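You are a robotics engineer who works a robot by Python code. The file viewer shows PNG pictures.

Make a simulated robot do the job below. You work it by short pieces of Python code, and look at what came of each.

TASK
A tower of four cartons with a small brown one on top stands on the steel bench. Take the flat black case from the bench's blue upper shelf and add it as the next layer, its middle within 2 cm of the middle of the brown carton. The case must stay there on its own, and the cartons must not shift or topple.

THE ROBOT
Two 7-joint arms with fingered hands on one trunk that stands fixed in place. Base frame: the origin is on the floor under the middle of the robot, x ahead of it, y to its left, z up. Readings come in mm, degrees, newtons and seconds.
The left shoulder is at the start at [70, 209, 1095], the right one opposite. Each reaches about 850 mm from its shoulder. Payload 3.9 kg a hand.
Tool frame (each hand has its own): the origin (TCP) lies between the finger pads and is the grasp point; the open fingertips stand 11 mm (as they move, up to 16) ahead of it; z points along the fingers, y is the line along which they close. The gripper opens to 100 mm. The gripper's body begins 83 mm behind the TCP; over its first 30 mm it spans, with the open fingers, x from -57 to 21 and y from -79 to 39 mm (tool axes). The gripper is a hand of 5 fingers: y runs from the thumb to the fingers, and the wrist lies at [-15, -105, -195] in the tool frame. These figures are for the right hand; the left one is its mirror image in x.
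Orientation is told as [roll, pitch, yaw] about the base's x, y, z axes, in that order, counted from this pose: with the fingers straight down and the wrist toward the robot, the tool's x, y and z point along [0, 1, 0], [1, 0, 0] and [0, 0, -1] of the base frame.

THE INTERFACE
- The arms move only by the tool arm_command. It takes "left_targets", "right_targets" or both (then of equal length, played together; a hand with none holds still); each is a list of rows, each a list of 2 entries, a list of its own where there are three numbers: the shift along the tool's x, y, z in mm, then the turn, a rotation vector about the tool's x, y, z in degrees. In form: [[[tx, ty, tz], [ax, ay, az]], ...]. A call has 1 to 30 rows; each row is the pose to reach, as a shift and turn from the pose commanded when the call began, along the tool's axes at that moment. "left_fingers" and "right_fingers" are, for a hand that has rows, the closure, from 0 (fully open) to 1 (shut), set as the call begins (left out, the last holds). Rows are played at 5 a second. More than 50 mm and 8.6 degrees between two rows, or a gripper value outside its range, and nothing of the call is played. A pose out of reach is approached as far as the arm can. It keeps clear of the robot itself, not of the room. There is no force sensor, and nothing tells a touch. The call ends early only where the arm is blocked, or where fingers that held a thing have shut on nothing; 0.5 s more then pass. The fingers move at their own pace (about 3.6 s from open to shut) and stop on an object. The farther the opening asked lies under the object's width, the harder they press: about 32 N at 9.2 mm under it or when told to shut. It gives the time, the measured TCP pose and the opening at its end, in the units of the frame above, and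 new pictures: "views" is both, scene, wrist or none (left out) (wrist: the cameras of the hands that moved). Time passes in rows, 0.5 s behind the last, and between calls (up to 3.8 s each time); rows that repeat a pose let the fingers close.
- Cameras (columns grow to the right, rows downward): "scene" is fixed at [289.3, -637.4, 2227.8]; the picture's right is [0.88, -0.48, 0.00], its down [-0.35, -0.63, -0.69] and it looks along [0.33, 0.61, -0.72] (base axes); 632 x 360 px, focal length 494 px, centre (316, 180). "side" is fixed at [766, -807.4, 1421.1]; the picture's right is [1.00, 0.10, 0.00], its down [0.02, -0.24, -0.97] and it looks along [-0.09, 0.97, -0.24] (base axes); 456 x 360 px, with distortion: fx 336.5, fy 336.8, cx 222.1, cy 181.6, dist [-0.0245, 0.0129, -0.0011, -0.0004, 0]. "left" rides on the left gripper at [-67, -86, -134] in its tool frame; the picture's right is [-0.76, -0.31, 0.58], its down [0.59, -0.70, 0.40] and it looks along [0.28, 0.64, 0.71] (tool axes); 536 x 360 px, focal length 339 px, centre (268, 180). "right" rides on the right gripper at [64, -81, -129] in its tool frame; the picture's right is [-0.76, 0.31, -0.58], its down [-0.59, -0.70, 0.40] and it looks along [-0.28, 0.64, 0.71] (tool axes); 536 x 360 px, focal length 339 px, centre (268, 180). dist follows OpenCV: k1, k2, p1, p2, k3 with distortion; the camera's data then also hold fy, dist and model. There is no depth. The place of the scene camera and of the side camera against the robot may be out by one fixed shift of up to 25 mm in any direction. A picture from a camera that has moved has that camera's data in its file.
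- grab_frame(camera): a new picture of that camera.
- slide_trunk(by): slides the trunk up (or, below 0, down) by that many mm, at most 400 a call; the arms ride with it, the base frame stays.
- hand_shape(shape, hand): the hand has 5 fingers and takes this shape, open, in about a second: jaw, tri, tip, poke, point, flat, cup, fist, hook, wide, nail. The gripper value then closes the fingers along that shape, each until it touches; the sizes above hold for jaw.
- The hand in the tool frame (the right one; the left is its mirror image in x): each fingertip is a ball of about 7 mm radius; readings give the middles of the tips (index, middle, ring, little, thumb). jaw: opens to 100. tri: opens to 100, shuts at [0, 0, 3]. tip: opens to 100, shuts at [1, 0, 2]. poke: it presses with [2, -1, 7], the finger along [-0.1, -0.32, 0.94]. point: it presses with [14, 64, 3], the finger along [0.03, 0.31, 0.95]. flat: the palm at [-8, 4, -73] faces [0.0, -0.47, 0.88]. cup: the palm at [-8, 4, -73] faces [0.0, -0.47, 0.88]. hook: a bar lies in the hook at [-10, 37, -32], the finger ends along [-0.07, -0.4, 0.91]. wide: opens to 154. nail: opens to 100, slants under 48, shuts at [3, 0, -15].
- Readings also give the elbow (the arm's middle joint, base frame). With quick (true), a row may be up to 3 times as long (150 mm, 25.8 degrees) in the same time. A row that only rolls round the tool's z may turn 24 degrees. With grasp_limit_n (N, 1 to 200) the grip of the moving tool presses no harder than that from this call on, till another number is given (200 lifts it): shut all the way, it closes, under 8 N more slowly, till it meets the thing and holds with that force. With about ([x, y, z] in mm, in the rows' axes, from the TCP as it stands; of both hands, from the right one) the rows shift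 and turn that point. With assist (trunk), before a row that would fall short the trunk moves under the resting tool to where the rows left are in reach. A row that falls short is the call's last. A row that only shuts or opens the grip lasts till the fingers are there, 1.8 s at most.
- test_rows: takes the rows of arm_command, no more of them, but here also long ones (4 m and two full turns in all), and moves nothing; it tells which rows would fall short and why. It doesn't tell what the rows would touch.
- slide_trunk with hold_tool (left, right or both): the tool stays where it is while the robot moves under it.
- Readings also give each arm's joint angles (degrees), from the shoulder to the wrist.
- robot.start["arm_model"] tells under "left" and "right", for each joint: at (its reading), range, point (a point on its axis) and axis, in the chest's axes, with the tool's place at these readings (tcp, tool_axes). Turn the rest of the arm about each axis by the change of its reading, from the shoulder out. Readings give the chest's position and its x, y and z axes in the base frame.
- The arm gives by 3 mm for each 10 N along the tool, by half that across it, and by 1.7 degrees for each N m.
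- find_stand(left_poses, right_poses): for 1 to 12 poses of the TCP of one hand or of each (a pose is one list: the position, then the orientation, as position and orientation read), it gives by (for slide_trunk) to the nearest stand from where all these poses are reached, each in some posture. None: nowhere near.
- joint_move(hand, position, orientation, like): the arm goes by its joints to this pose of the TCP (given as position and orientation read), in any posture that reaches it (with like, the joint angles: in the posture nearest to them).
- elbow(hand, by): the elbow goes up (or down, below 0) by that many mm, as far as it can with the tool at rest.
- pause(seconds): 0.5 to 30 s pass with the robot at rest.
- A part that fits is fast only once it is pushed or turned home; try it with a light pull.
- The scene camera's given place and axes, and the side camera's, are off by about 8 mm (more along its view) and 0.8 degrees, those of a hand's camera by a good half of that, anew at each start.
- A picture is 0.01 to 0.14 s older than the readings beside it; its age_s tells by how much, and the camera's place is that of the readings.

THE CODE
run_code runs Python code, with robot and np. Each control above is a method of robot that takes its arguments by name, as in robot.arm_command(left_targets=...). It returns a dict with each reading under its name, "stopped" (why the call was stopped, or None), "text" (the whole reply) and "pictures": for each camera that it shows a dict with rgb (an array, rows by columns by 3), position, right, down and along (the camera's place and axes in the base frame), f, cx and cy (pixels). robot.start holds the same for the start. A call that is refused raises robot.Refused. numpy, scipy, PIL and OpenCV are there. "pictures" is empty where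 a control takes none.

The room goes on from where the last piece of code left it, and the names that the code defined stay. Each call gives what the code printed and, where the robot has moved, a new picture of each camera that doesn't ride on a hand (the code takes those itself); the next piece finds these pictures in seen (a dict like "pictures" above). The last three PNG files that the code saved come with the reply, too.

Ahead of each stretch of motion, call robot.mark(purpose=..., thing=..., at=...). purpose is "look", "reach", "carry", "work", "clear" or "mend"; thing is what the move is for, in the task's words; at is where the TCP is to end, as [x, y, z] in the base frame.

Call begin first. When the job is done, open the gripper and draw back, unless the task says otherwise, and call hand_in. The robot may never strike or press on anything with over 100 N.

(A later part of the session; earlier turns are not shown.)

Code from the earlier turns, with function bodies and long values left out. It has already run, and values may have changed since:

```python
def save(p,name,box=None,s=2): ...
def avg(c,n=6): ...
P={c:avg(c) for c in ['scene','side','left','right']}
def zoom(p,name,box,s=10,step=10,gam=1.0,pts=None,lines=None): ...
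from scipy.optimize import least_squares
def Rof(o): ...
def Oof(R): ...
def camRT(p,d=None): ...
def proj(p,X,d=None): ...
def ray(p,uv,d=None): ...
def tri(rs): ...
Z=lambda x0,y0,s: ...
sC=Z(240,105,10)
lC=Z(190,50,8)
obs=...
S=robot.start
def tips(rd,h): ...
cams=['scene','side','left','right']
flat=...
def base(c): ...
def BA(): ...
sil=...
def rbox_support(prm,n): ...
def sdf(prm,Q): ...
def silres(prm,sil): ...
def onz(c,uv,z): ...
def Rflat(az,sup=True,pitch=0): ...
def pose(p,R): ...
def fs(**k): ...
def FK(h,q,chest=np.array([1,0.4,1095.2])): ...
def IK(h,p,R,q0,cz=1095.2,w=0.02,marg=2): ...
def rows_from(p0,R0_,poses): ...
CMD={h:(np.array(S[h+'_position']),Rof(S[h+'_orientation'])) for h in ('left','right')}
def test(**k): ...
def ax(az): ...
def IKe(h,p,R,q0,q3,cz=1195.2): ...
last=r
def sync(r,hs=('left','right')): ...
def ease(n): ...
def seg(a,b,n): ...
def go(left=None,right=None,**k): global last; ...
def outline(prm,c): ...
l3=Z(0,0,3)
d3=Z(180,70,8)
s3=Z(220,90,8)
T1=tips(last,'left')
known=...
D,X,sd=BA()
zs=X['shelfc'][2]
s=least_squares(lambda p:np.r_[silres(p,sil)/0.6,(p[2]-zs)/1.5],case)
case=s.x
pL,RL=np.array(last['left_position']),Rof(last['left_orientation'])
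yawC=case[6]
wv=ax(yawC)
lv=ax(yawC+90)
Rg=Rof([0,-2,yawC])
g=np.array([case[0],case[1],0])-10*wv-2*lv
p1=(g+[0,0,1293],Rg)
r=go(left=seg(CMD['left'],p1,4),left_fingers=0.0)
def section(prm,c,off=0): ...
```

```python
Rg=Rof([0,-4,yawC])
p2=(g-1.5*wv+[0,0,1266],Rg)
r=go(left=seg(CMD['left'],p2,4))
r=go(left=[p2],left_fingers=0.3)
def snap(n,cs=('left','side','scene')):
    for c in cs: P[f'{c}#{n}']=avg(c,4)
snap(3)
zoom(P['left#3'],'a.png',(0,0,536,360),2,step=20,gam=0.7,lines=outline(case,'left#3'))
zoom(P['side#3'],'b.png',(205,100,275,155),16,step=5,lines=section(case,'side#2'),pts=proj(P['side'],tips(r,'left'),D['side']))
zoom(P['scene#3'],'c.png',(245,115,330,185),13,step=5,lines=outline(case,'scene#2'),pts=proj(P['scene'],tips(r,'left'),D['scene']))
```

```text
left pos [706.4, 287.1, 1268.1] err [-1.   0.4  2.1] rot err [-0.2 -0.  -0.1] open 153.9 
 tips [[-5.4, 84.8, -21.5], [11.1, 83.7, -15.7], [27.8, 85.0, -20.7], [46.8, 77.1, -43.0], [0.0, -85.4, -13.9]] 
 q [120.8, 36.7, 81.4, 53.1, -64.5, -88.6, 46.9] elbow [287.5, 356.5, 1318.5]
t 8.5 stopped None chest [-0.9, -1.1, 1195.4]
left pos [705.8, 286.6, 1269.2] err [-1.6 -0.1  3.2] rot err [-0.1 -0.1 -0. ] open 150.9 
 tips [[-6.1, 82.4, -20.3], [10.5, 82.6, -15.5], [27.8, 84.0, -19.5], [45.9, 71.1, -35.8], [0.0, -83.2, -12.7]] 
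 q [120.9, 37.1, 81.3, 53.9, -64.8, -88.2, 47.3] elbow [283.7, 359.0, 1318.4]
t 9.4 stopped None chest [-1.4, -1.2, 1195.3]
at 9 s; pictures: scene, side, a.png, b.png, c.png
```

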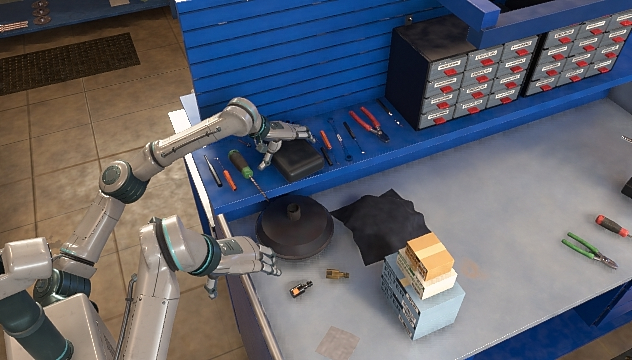

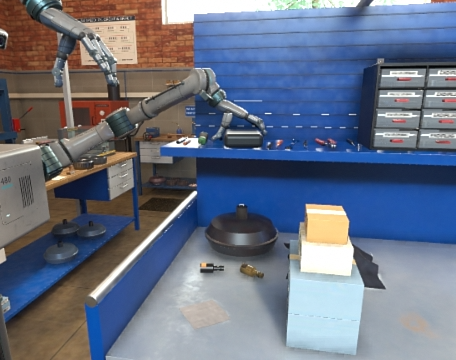

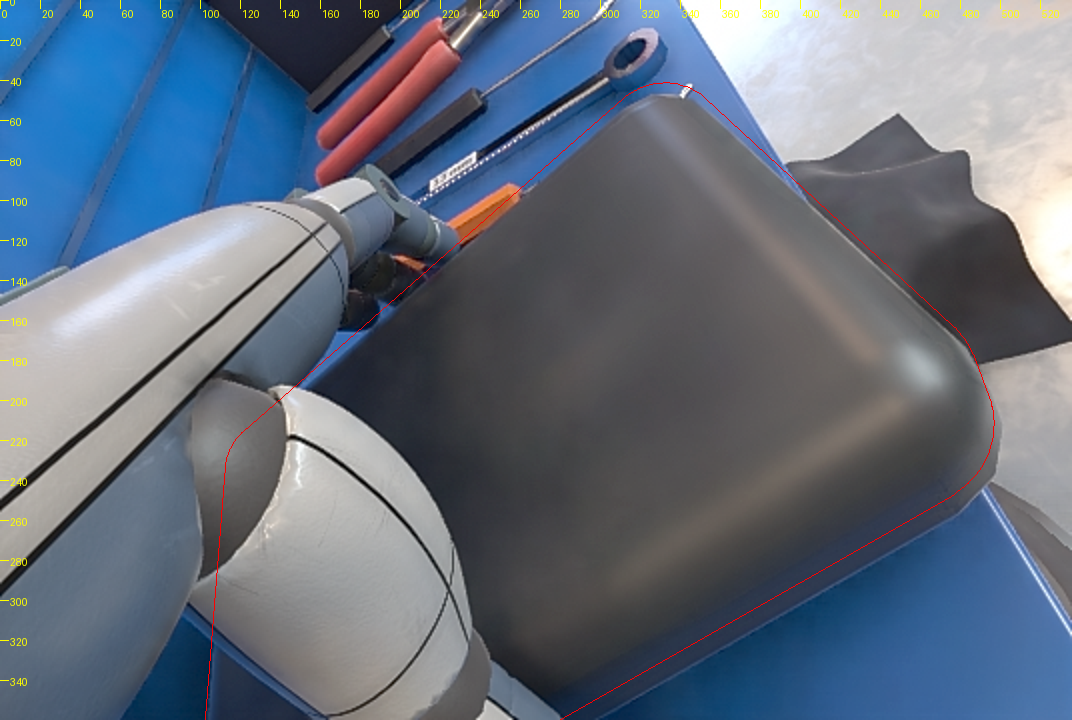

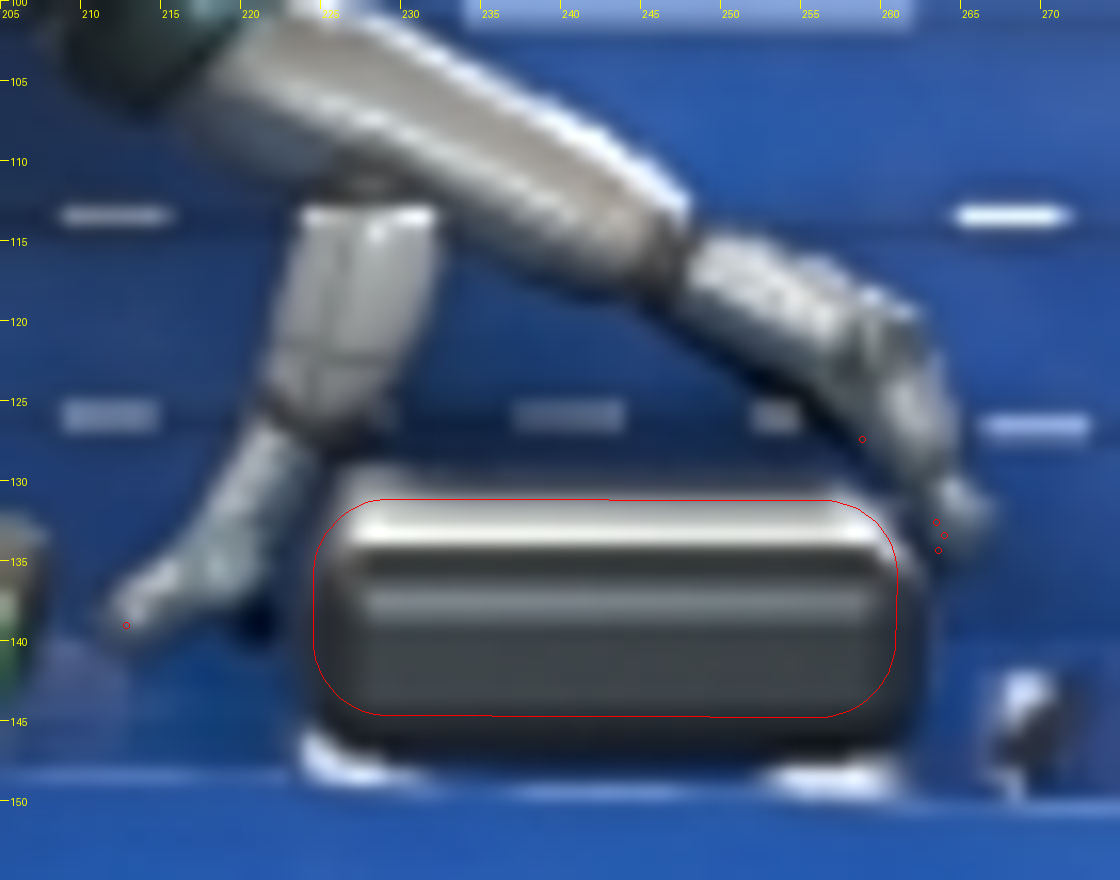

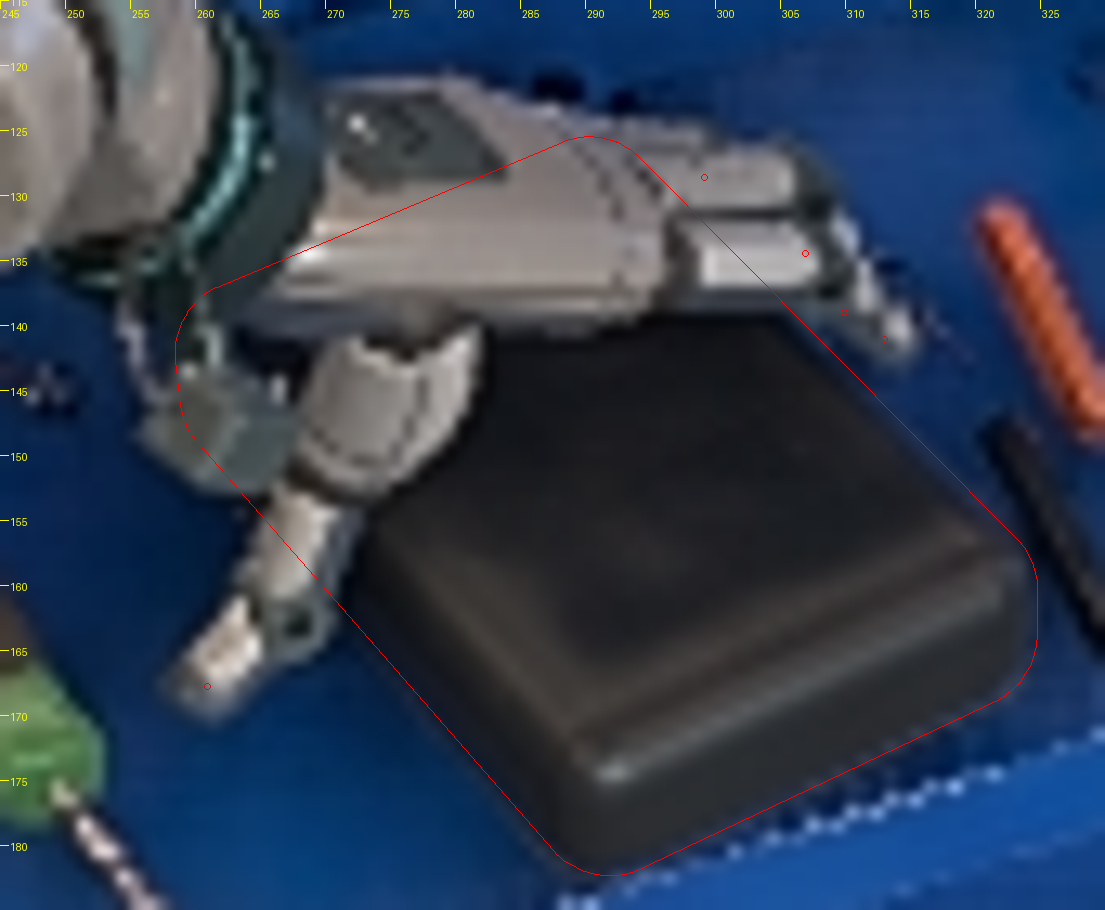

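```python
r=robot.grab_frame(camera='side'); print(r['text'])
snap(4)
zoom(P['side#4'],'b.png',(205,100,275,155),16,step=5,gam=0.55)
zoom(P['left#4'],'a.png',(140,70,280,200),8,step=10,gam=0.5)
zoom(P['left#4'],'c.png',(200,280,330,360),8,step=10,gam=0.5)
```

```text
taken
at 9 s; pictures: b.png, a.png, c.png
```

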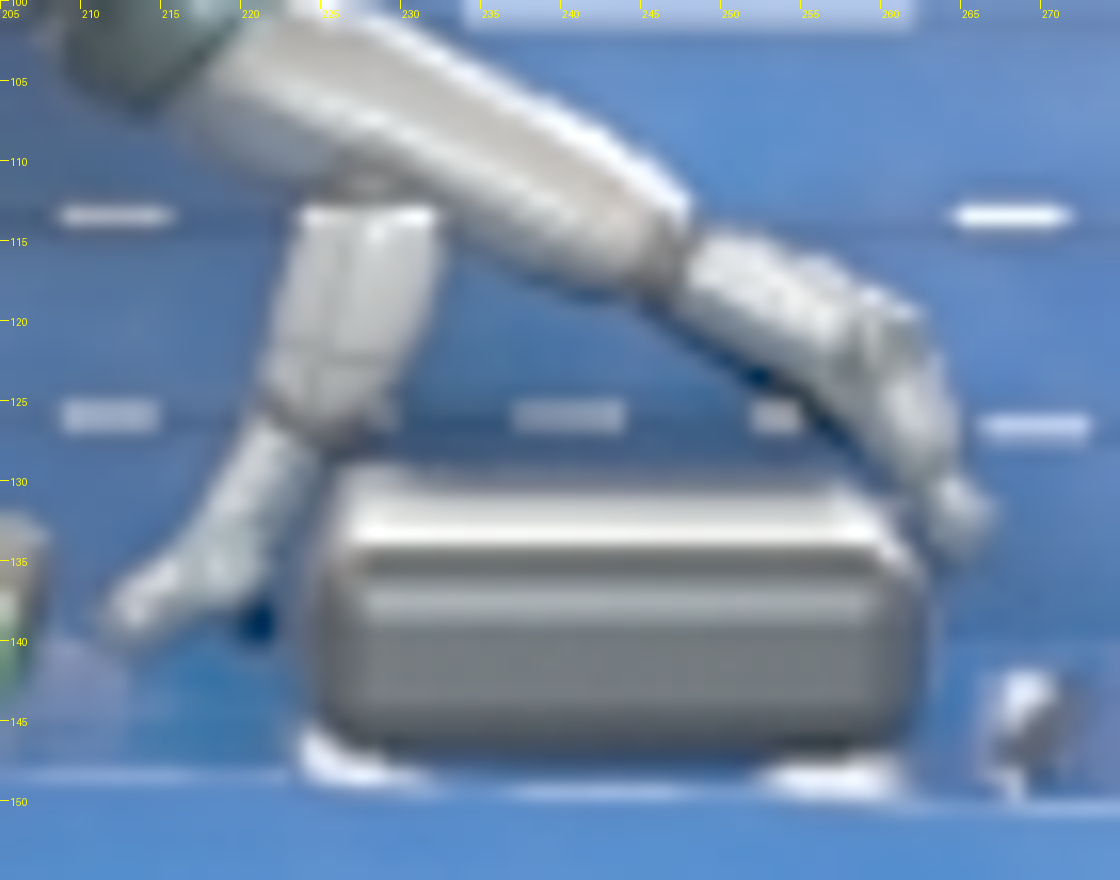

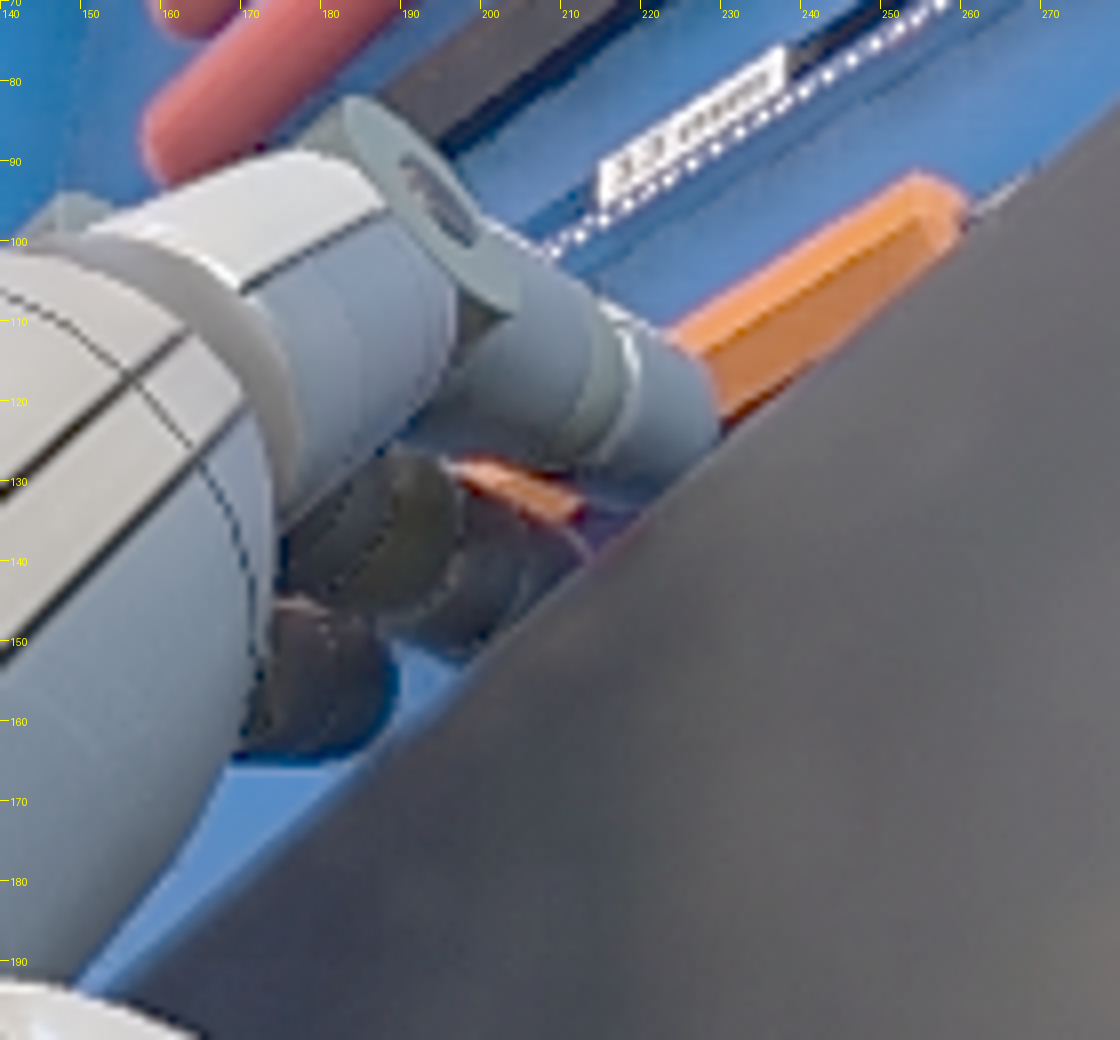

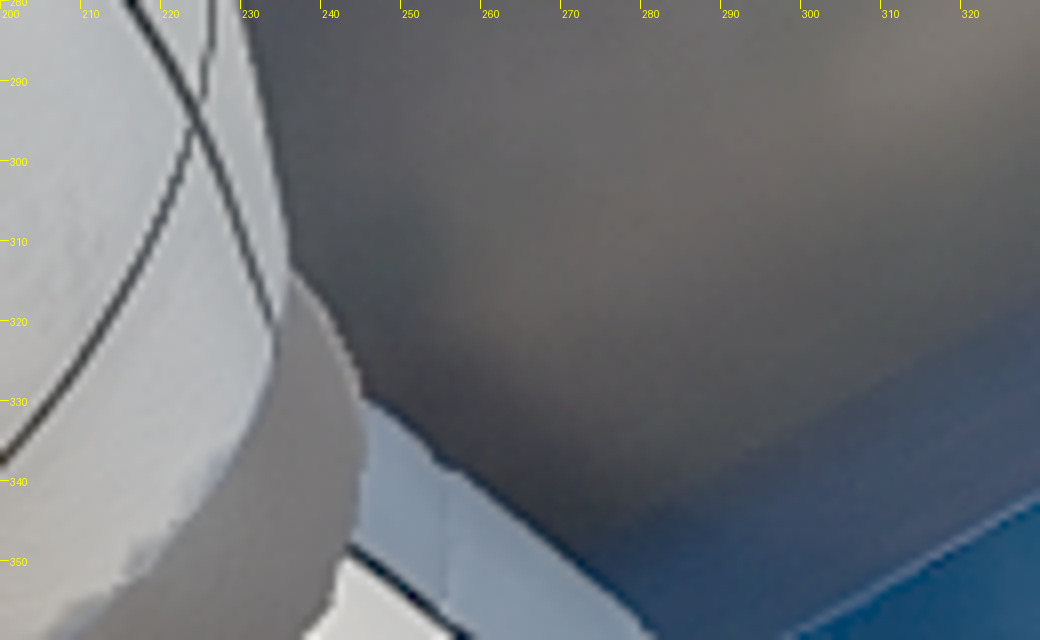

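```python
robot.mark(purpose='carry',thing='flat black case',at=[float(p2[0][0]),float(p2[0][1]),1288])
p3=(p2[0]+[0,0,22],Rg)
r=go(left=seg(CMD['left'],p3,4))
snap(5)
up=case.copy(); up[2]+=19
zoom(P['left#5'],'a.png',(0,0,536,360),2,step=20,gam=0.7,lines=outline(case,'left#3'))
zoom(P['side#5'],'b.png',(205,100,275,155),16,step=5,gam=0.7,lines=outline(up,'side#2'))
```

```text
left pos [708.2, 286.1, 1292.7] err [ 0.8 -0.6  4.7] rot err [-0.  -0.7 -0.1] open 128.8 
 tips [[-6.4, 68.1, -8.5], [10.6, 71.0, -6.8], [28.3, 69.7, -6.1], [42.9, 61.9, -26.9], [0.4, -69.5, -2.0]] 
 q [122.5, 33.8, 81.5, 48.0, -62.7, -90.3, 45.2] elbow [287.9, 344.4, 1329.4]
t 11.3 stopped stopped in row 4 (left hand): the held thing left the tool; the commanded pose is now the measured one chest [-1.2, 0.6, 1195.6]
at 12 s; pictures: scene, side, a.png, b.png
```

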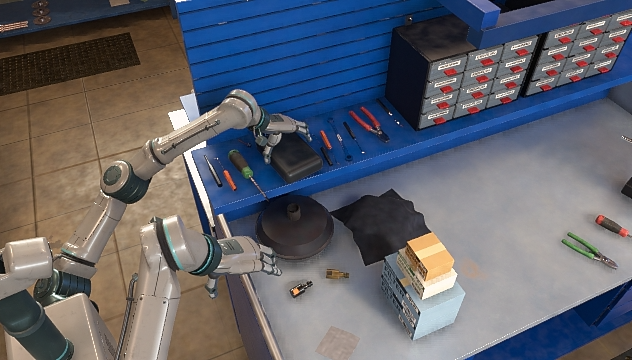

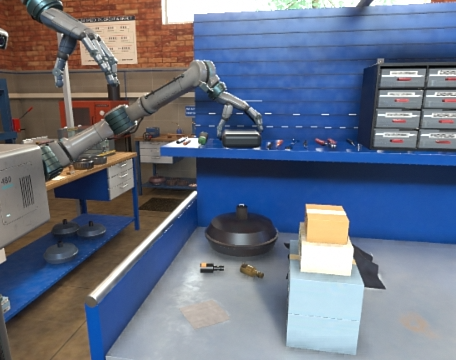

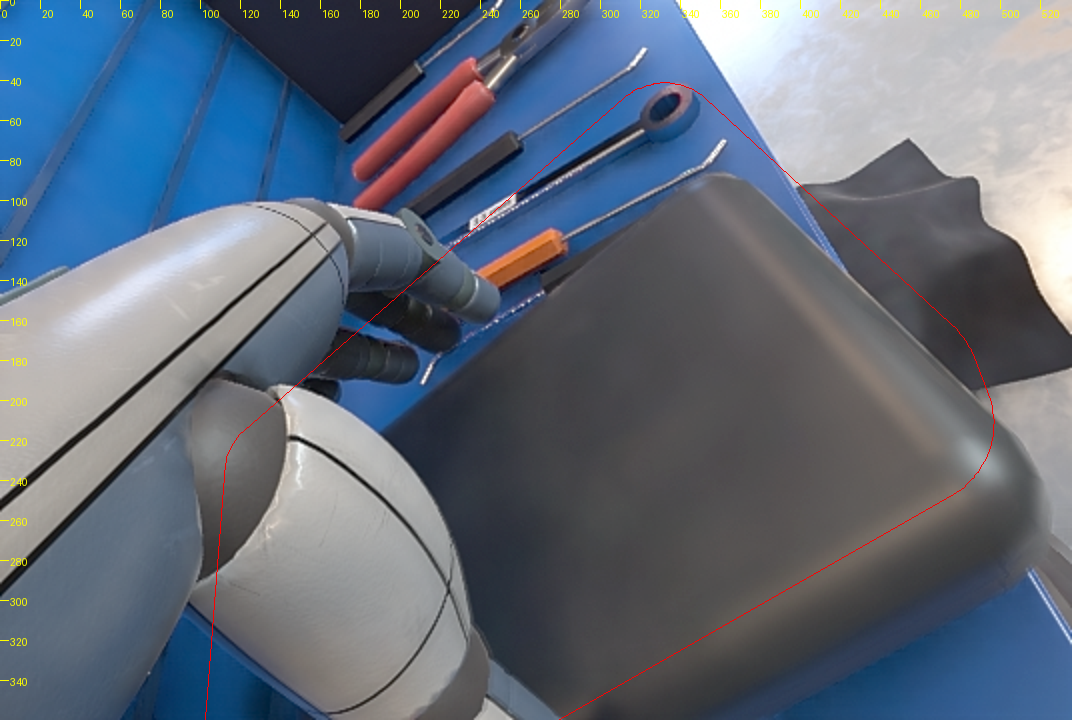

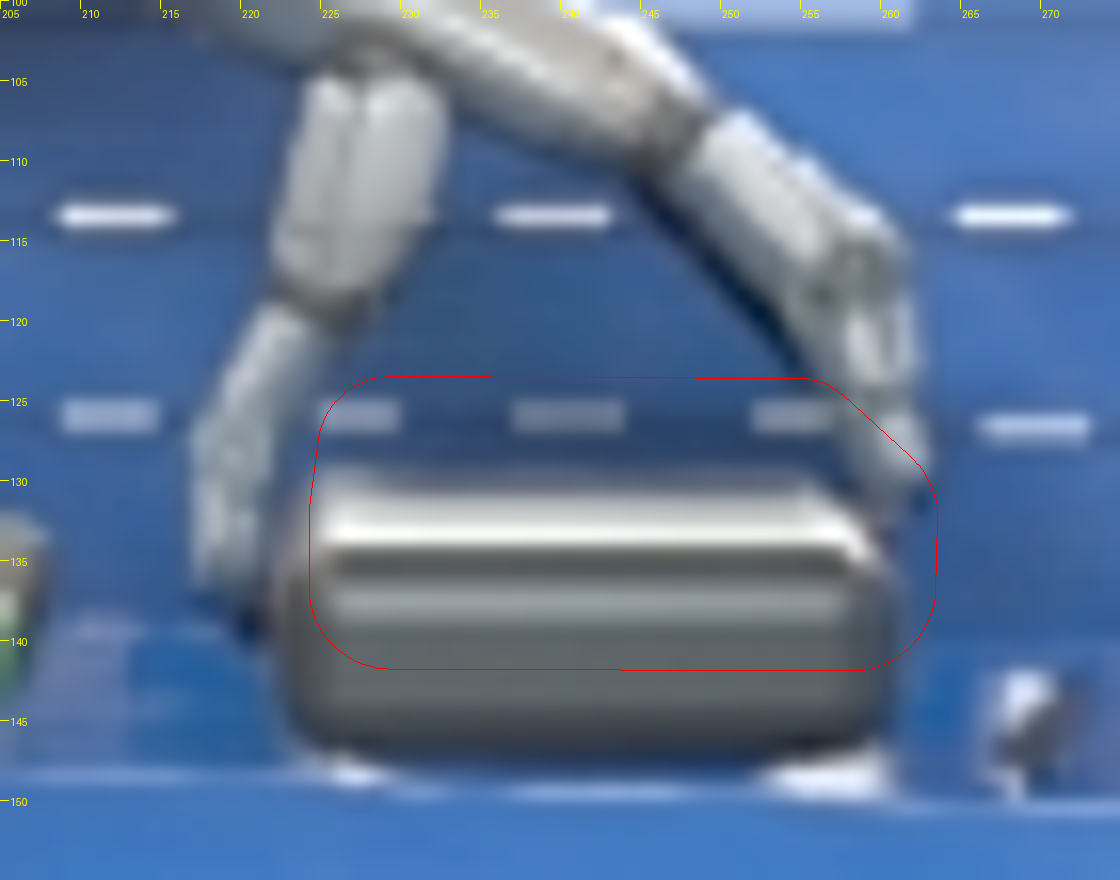

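```python
print(robot.test_rows(left_targets=[[[0,0,0],[0,0,0]]])['text'])
print(tips(last,'left'))
snap(6)
print(P['left#6']['position'],P['left#5']['position'],np.array(last['left_position'])+Rof(last['left_orientation'])@((P['left']['position']-np.array(S['left_position']))@Rof(S['left_orientation'])))
c2=case.copy(); c2[0]-=7
zoom(P['left#6'],'a.png',(176,60,536,360),4,step=20,gam=0.6,lines=outline(c2,'left#6'),pts=proj(P['left#6'],tips(last,'left'),D['left']))
zoom(P['side#6'],'b.png',(205,100,275,155),16,step=5,gam=0.6,lines=section(c2,'side#6'),pts=proj(P['side'],tips(last,'left'),D['side']))
zoom(P['scene#6'],'c.png',(245,115,330,190),13,step=5,gam=0.6,lines=outline(c2,'scene#6'),pts=proj(P['scene'],tips(last,'left'),D['scene']))
```

```text
every row is in reach
left fingertips at the last pose, as now bent (base frame): [[773.0, 286.0, 1303.0], [775.0, 303.0, 1300.0], [772.0, 320.0, 1302.0], [761.0, 334.0, 1320.0], [643.0, 282.0, 1287.0]]
[[ 775.7  285.  1306.8]
 [ 777.4  302.2 1305.3]
 [ 774.7  319.7 1304.4]
 [ 764.1  333.6 1324.5]
 [ 639.   281.1 1289. ]]
[ 615.6  211.9 1419.6] [ 615.6  211.9 1419.6] [ 617.7  212.6 1419.2]
at 12 s; pictures: scene, side, a.png, b.png, c.png
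```

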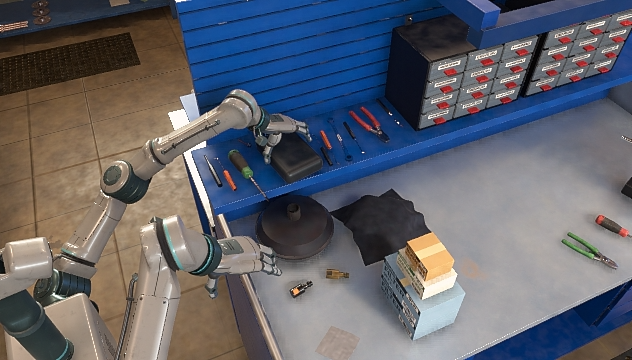

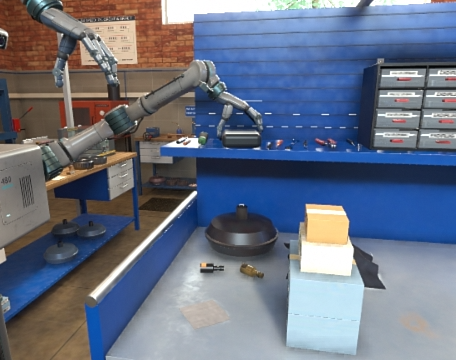

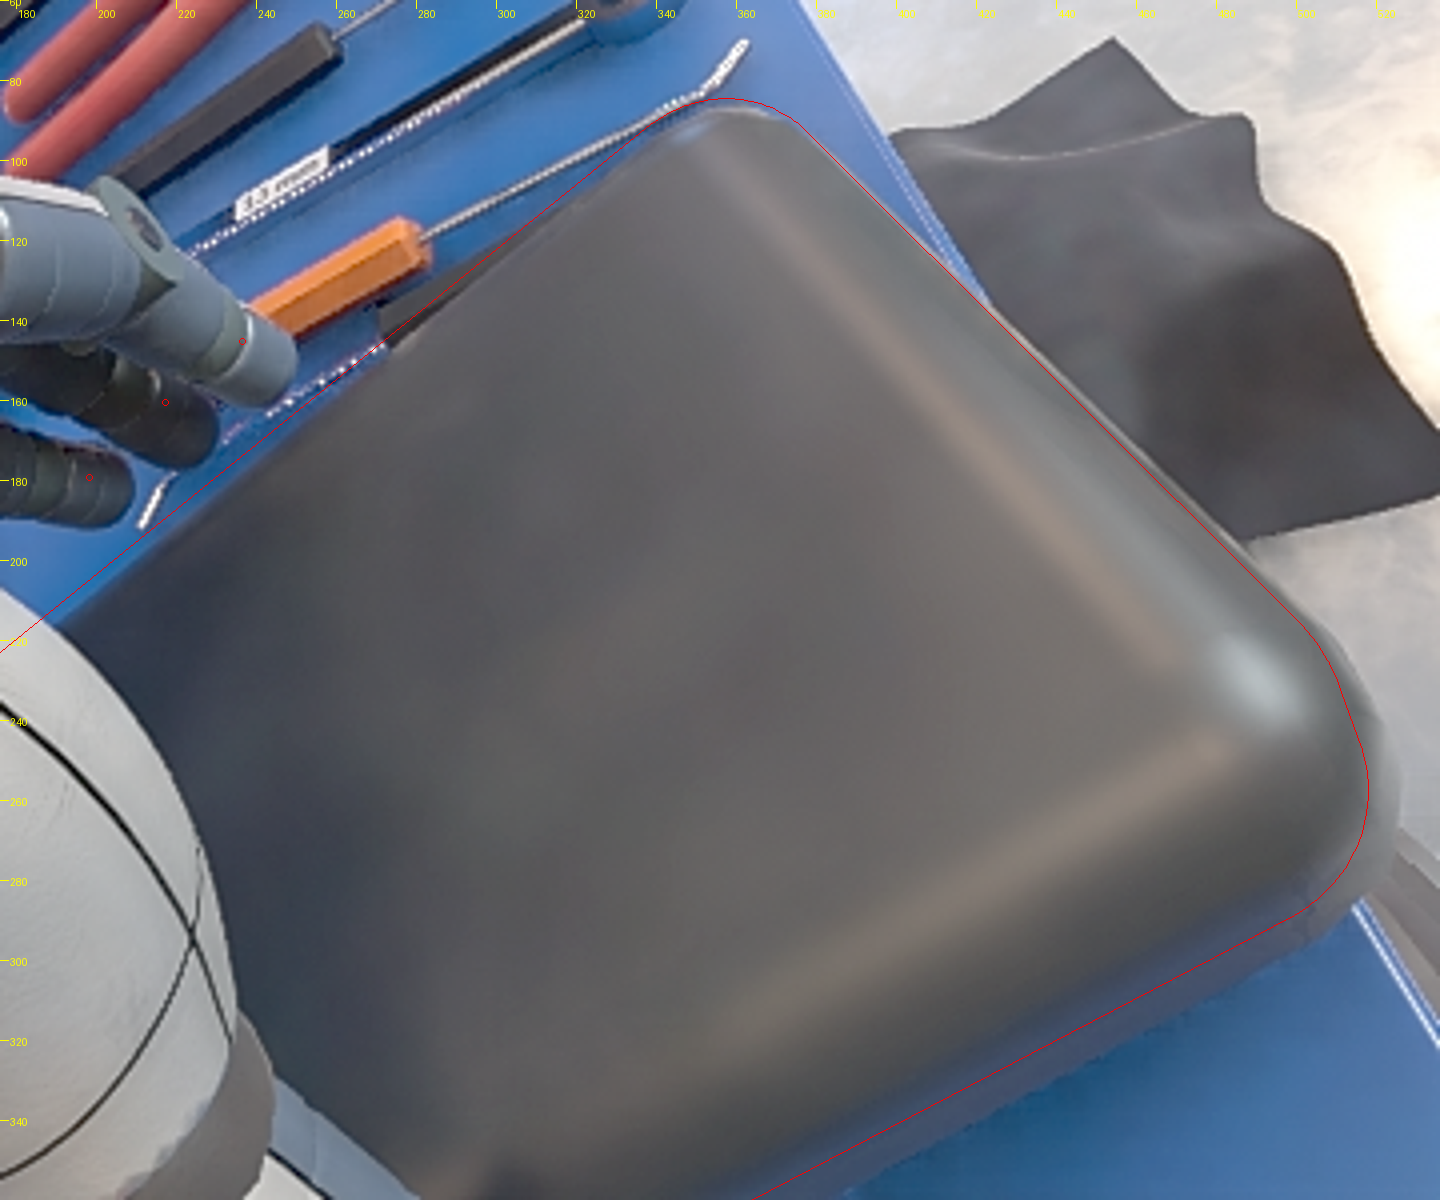

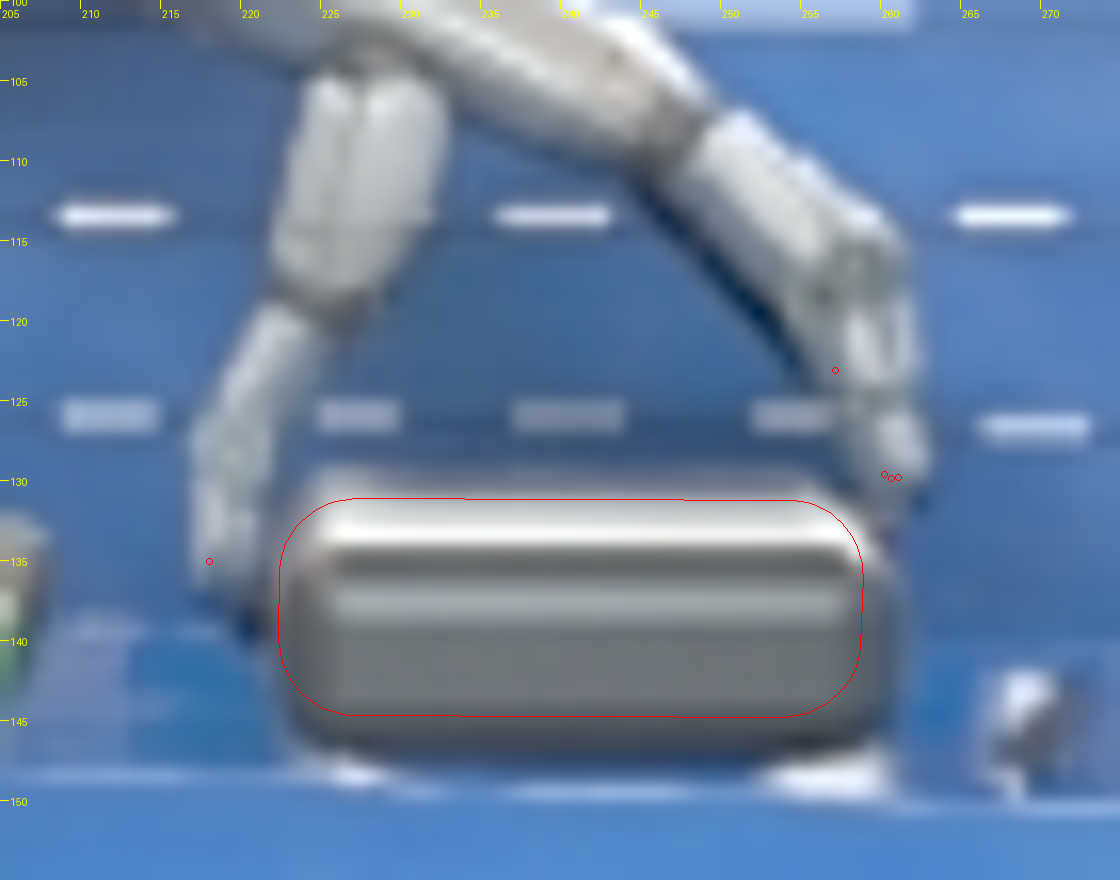

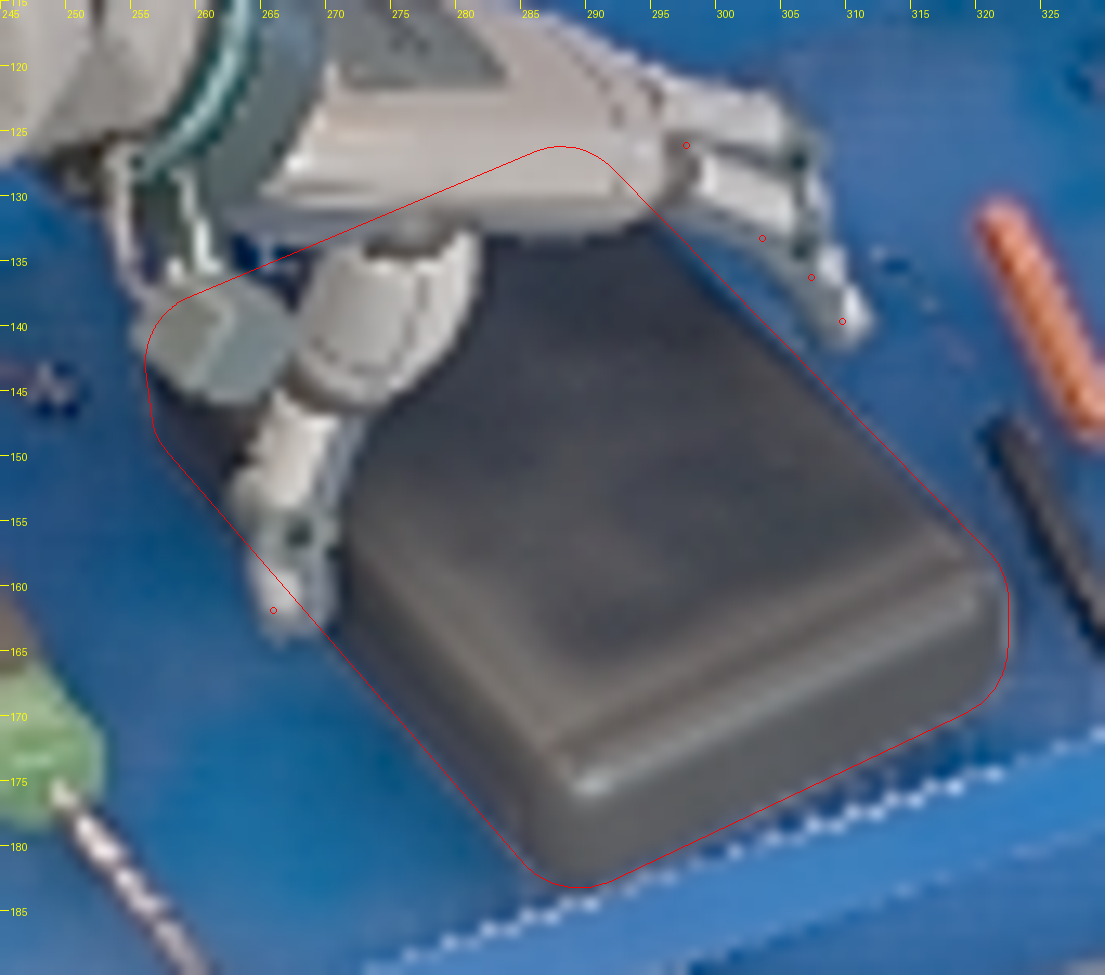

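```python
sync(last,('left',))
Rg=Rof([0,0.3,yawC]); p4=(np.array([707.4,286.5,1285.5]),Rg)
robot.mark(purpose='mend',thing='flat black case',at=[707,286,1286])
path=[CMD['left']]+seg(CMD['left'],p4,4)
print(test(left=path))
r=go(left=path,left_fingers=0.175)
print(tips(r,'left'))
snap(7)
c2=case.copy(); c2[0]=710.5
zoom(P['side#7'],'b.png',(205,100,275,155),16,step=5,gam=0.6,lines=section(c2,'side#6'),pts=proj(P['side'],tips(last,'left'),D['side']))
zoom(P['left#7'],'a.png',(0,0,536,360),2,step=20,gam=0.7,lines=outline(c2,'left#7'))
```

```text
every row is in reach
left fingertips at the last pose, as now bent (base frame): [[773.0, 287.0, 1290.0], [774.0, 304.0, 1287.0], [772.0, 321.0, 1289.0], [762.0, 335.0, 1308.0], [643.0, 282.0, 1286.0]]
left pos [707.4, 287.1, 1286.3] err [0.  0.6 0.8] rot err [ 0.  -0.1 -0.1] open 124.8 
 tips [[-5.3, 70.0, -9.7], [10.6, 70.1, -4.0], [28.1, 71.1, -7.8], [43.1, 60.5, -25.6], [0.5, -68.2, -1.4]] 
 q [121.2, 28.7, 81.7, 38.7, -58.0, -95.8, 42.8] elbow [300.5, 319.4, 1328.5]
t 13.8 stopped None chest [-1.5, 0.5, 1195.6]
[[ 777.6  287.3 1295.8]
 [ 776.5  303.2 1290.1]
 [ 776.1  320.7 1293.9]
 [ 764.4  334.8 1311.7]
 [ 639.4  282.2 1287.9]]
at 14 s; pictures: scene, side, b.png, a.png
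```

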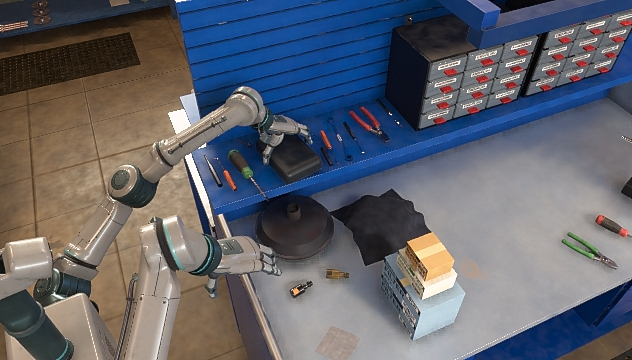

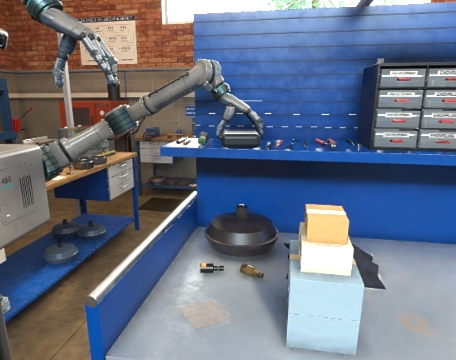

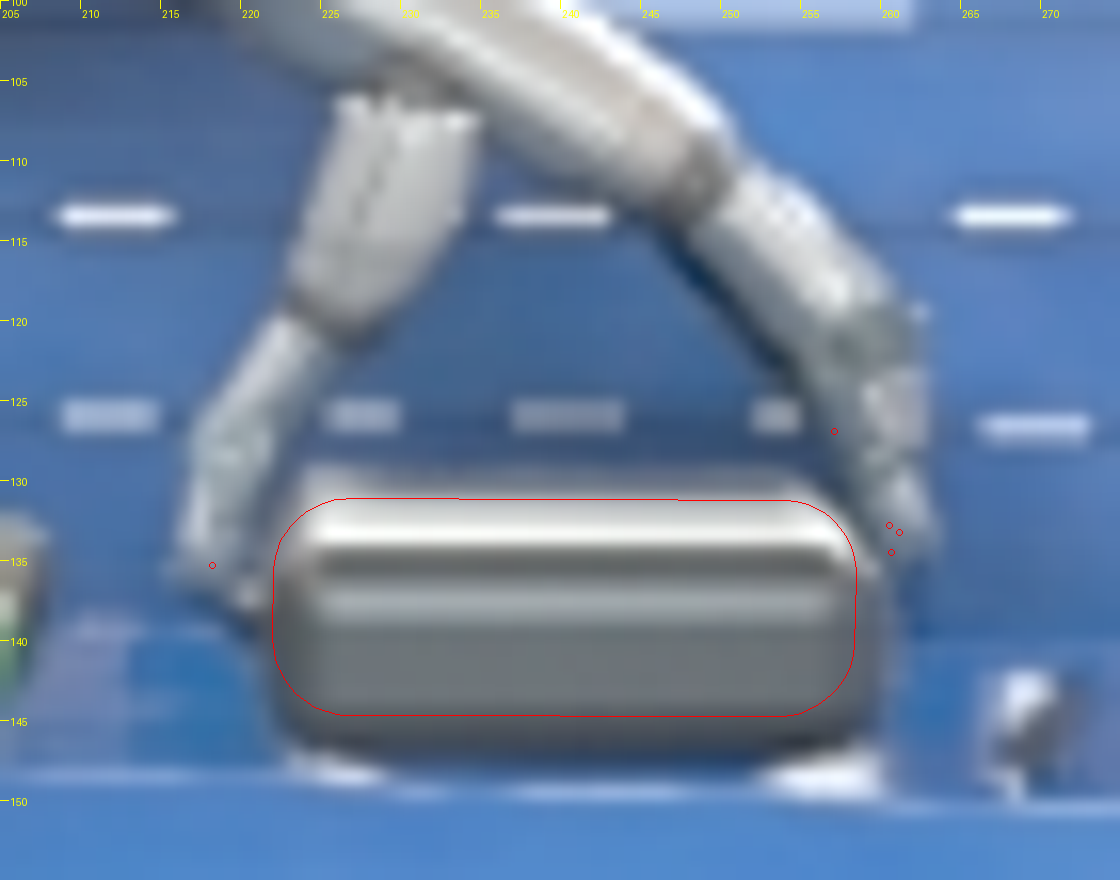

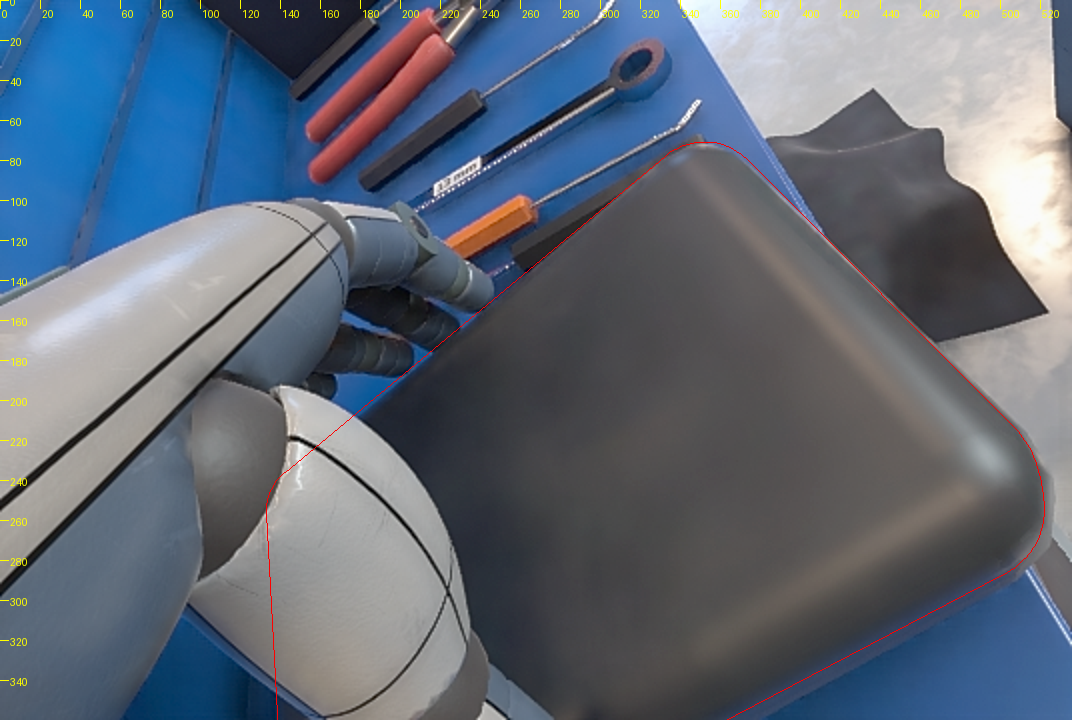

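```python
p5=(np.array([707.4,286.5,1282.0]),Rg)
r=go(left=[p5]); 
r=go(left=[p5],left_fingers=0.35)
print(tips(r,'left'))
print(robot.test_rows(left_targets=[[[0,0,0],[0,0,0]]])['text'])
snap(8)
zs=1256.5
E0,E1=onz('scene',sC(260,873),zs),onz('scene',sC(1065,615),zs); print('edge',E0,E1,X['shelfc'])
print('edge by hand cam',onz('left#1',l3(1022,5),zs),onz('left#1',l3(1235,350),zs),onz('left#1',l3(1575,895),zs))
print('sd',X['sd_tip'],X['sd_base'],'pick',onz('scene',sC(820,430),zs+5),onz('scene',sC(912,597),zs+5))
zoom(P['side#8'],'b.png',(205,100,275,155),16,step=5,gam=0.6,lines=section(c2,'side#6'),pts=proj(P['side'],tips(last,'left'),D['side']))
zoom(P['left#8'],'a.png',(0,0,536,360),2,step=20,gam=0.7,lines=outline(c2,'left#8'))
zoom(P['scene#8'],'c.png',(245,115,330,190),13,step=5,gam=0.6,lines=outline(c2,'scene#6'),pts=proj(P['scene'],tips(last,'left'),D['scene']))
```

```text
left pos [705.6, 286.0, 1284.3] err [-1.8 -0.5  2.3] rot err [ 0.  -0.2 -0.1] open 124.8 
 tips [[-5.3, 70.0, -9.7], [10.6, 70.1, -4.0], [28.1, 71.1, -7.8], [43.1, 60.5, -25.6], [0.5, -68.2, -1.4]] 
 q [121.3, 29.5, 81.4, 40.2, -58.3, -95.3, 43.4] elbow [299.7, 323.5, 1331.3]
t 14.5 stopped None chest [-0.4, -0.6, 1195.3]
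left pos [704.8, 287.3, 1283.6] err [-2.6  0.8  1.6] rot err [-0.1 -0.1 -0.3] open 122.1 
 tips [[-5.5, 69.1, -8.3], [10.9, 66.9, -3.5], [27.9, 69.2, -7.2], [43.2, 58.5, -24.9], [-0.8, -64.2, -2.4]] 
 q [121.2, 29.5, 81.4, 40.1, -58.1, -95.5, 43.3] elbow [299.7, 323.5, 1331.3]
t 15.6 stopped None chest [-1.5, -0.2, 1195.3]
[[ 774.1  287.  1291.7]
 [ 770.7  303.2 1286.8]
 [ 771.7  320.3 1290.5]
 [ 760.   334.8 1308.2]
 [ 640.8  281.7 1286.2]]
every row is in reach
left fingertips at the last pose, as now bent (base frame): [[776.0, 287.0, 1287.0], [772.0, 304.0, 1281.0], [773.0, 321.0, 1286.0], [762.0, 335.0, 1304.0], [643.0, 281.0, 1283.0]]
edge [ 602.1  208.6 1256.5] [ 837.5  188.  1256.5] [ 462.6  223.7 1255.1]
edge by hand cam [1027.6  171.3 1256.5] [ 805.9  192.4 1256.5] [ 671.2  204.8 1256.5]
sd [ 593.7  173.  1259.2] [ 585.9  273.5 1267.9] pick [ 813.1  282.2 1261.5] [ 801.5  210.4 1261.5]
at 16 s; pictures: scene, side, b.png, a.png, c.png
```

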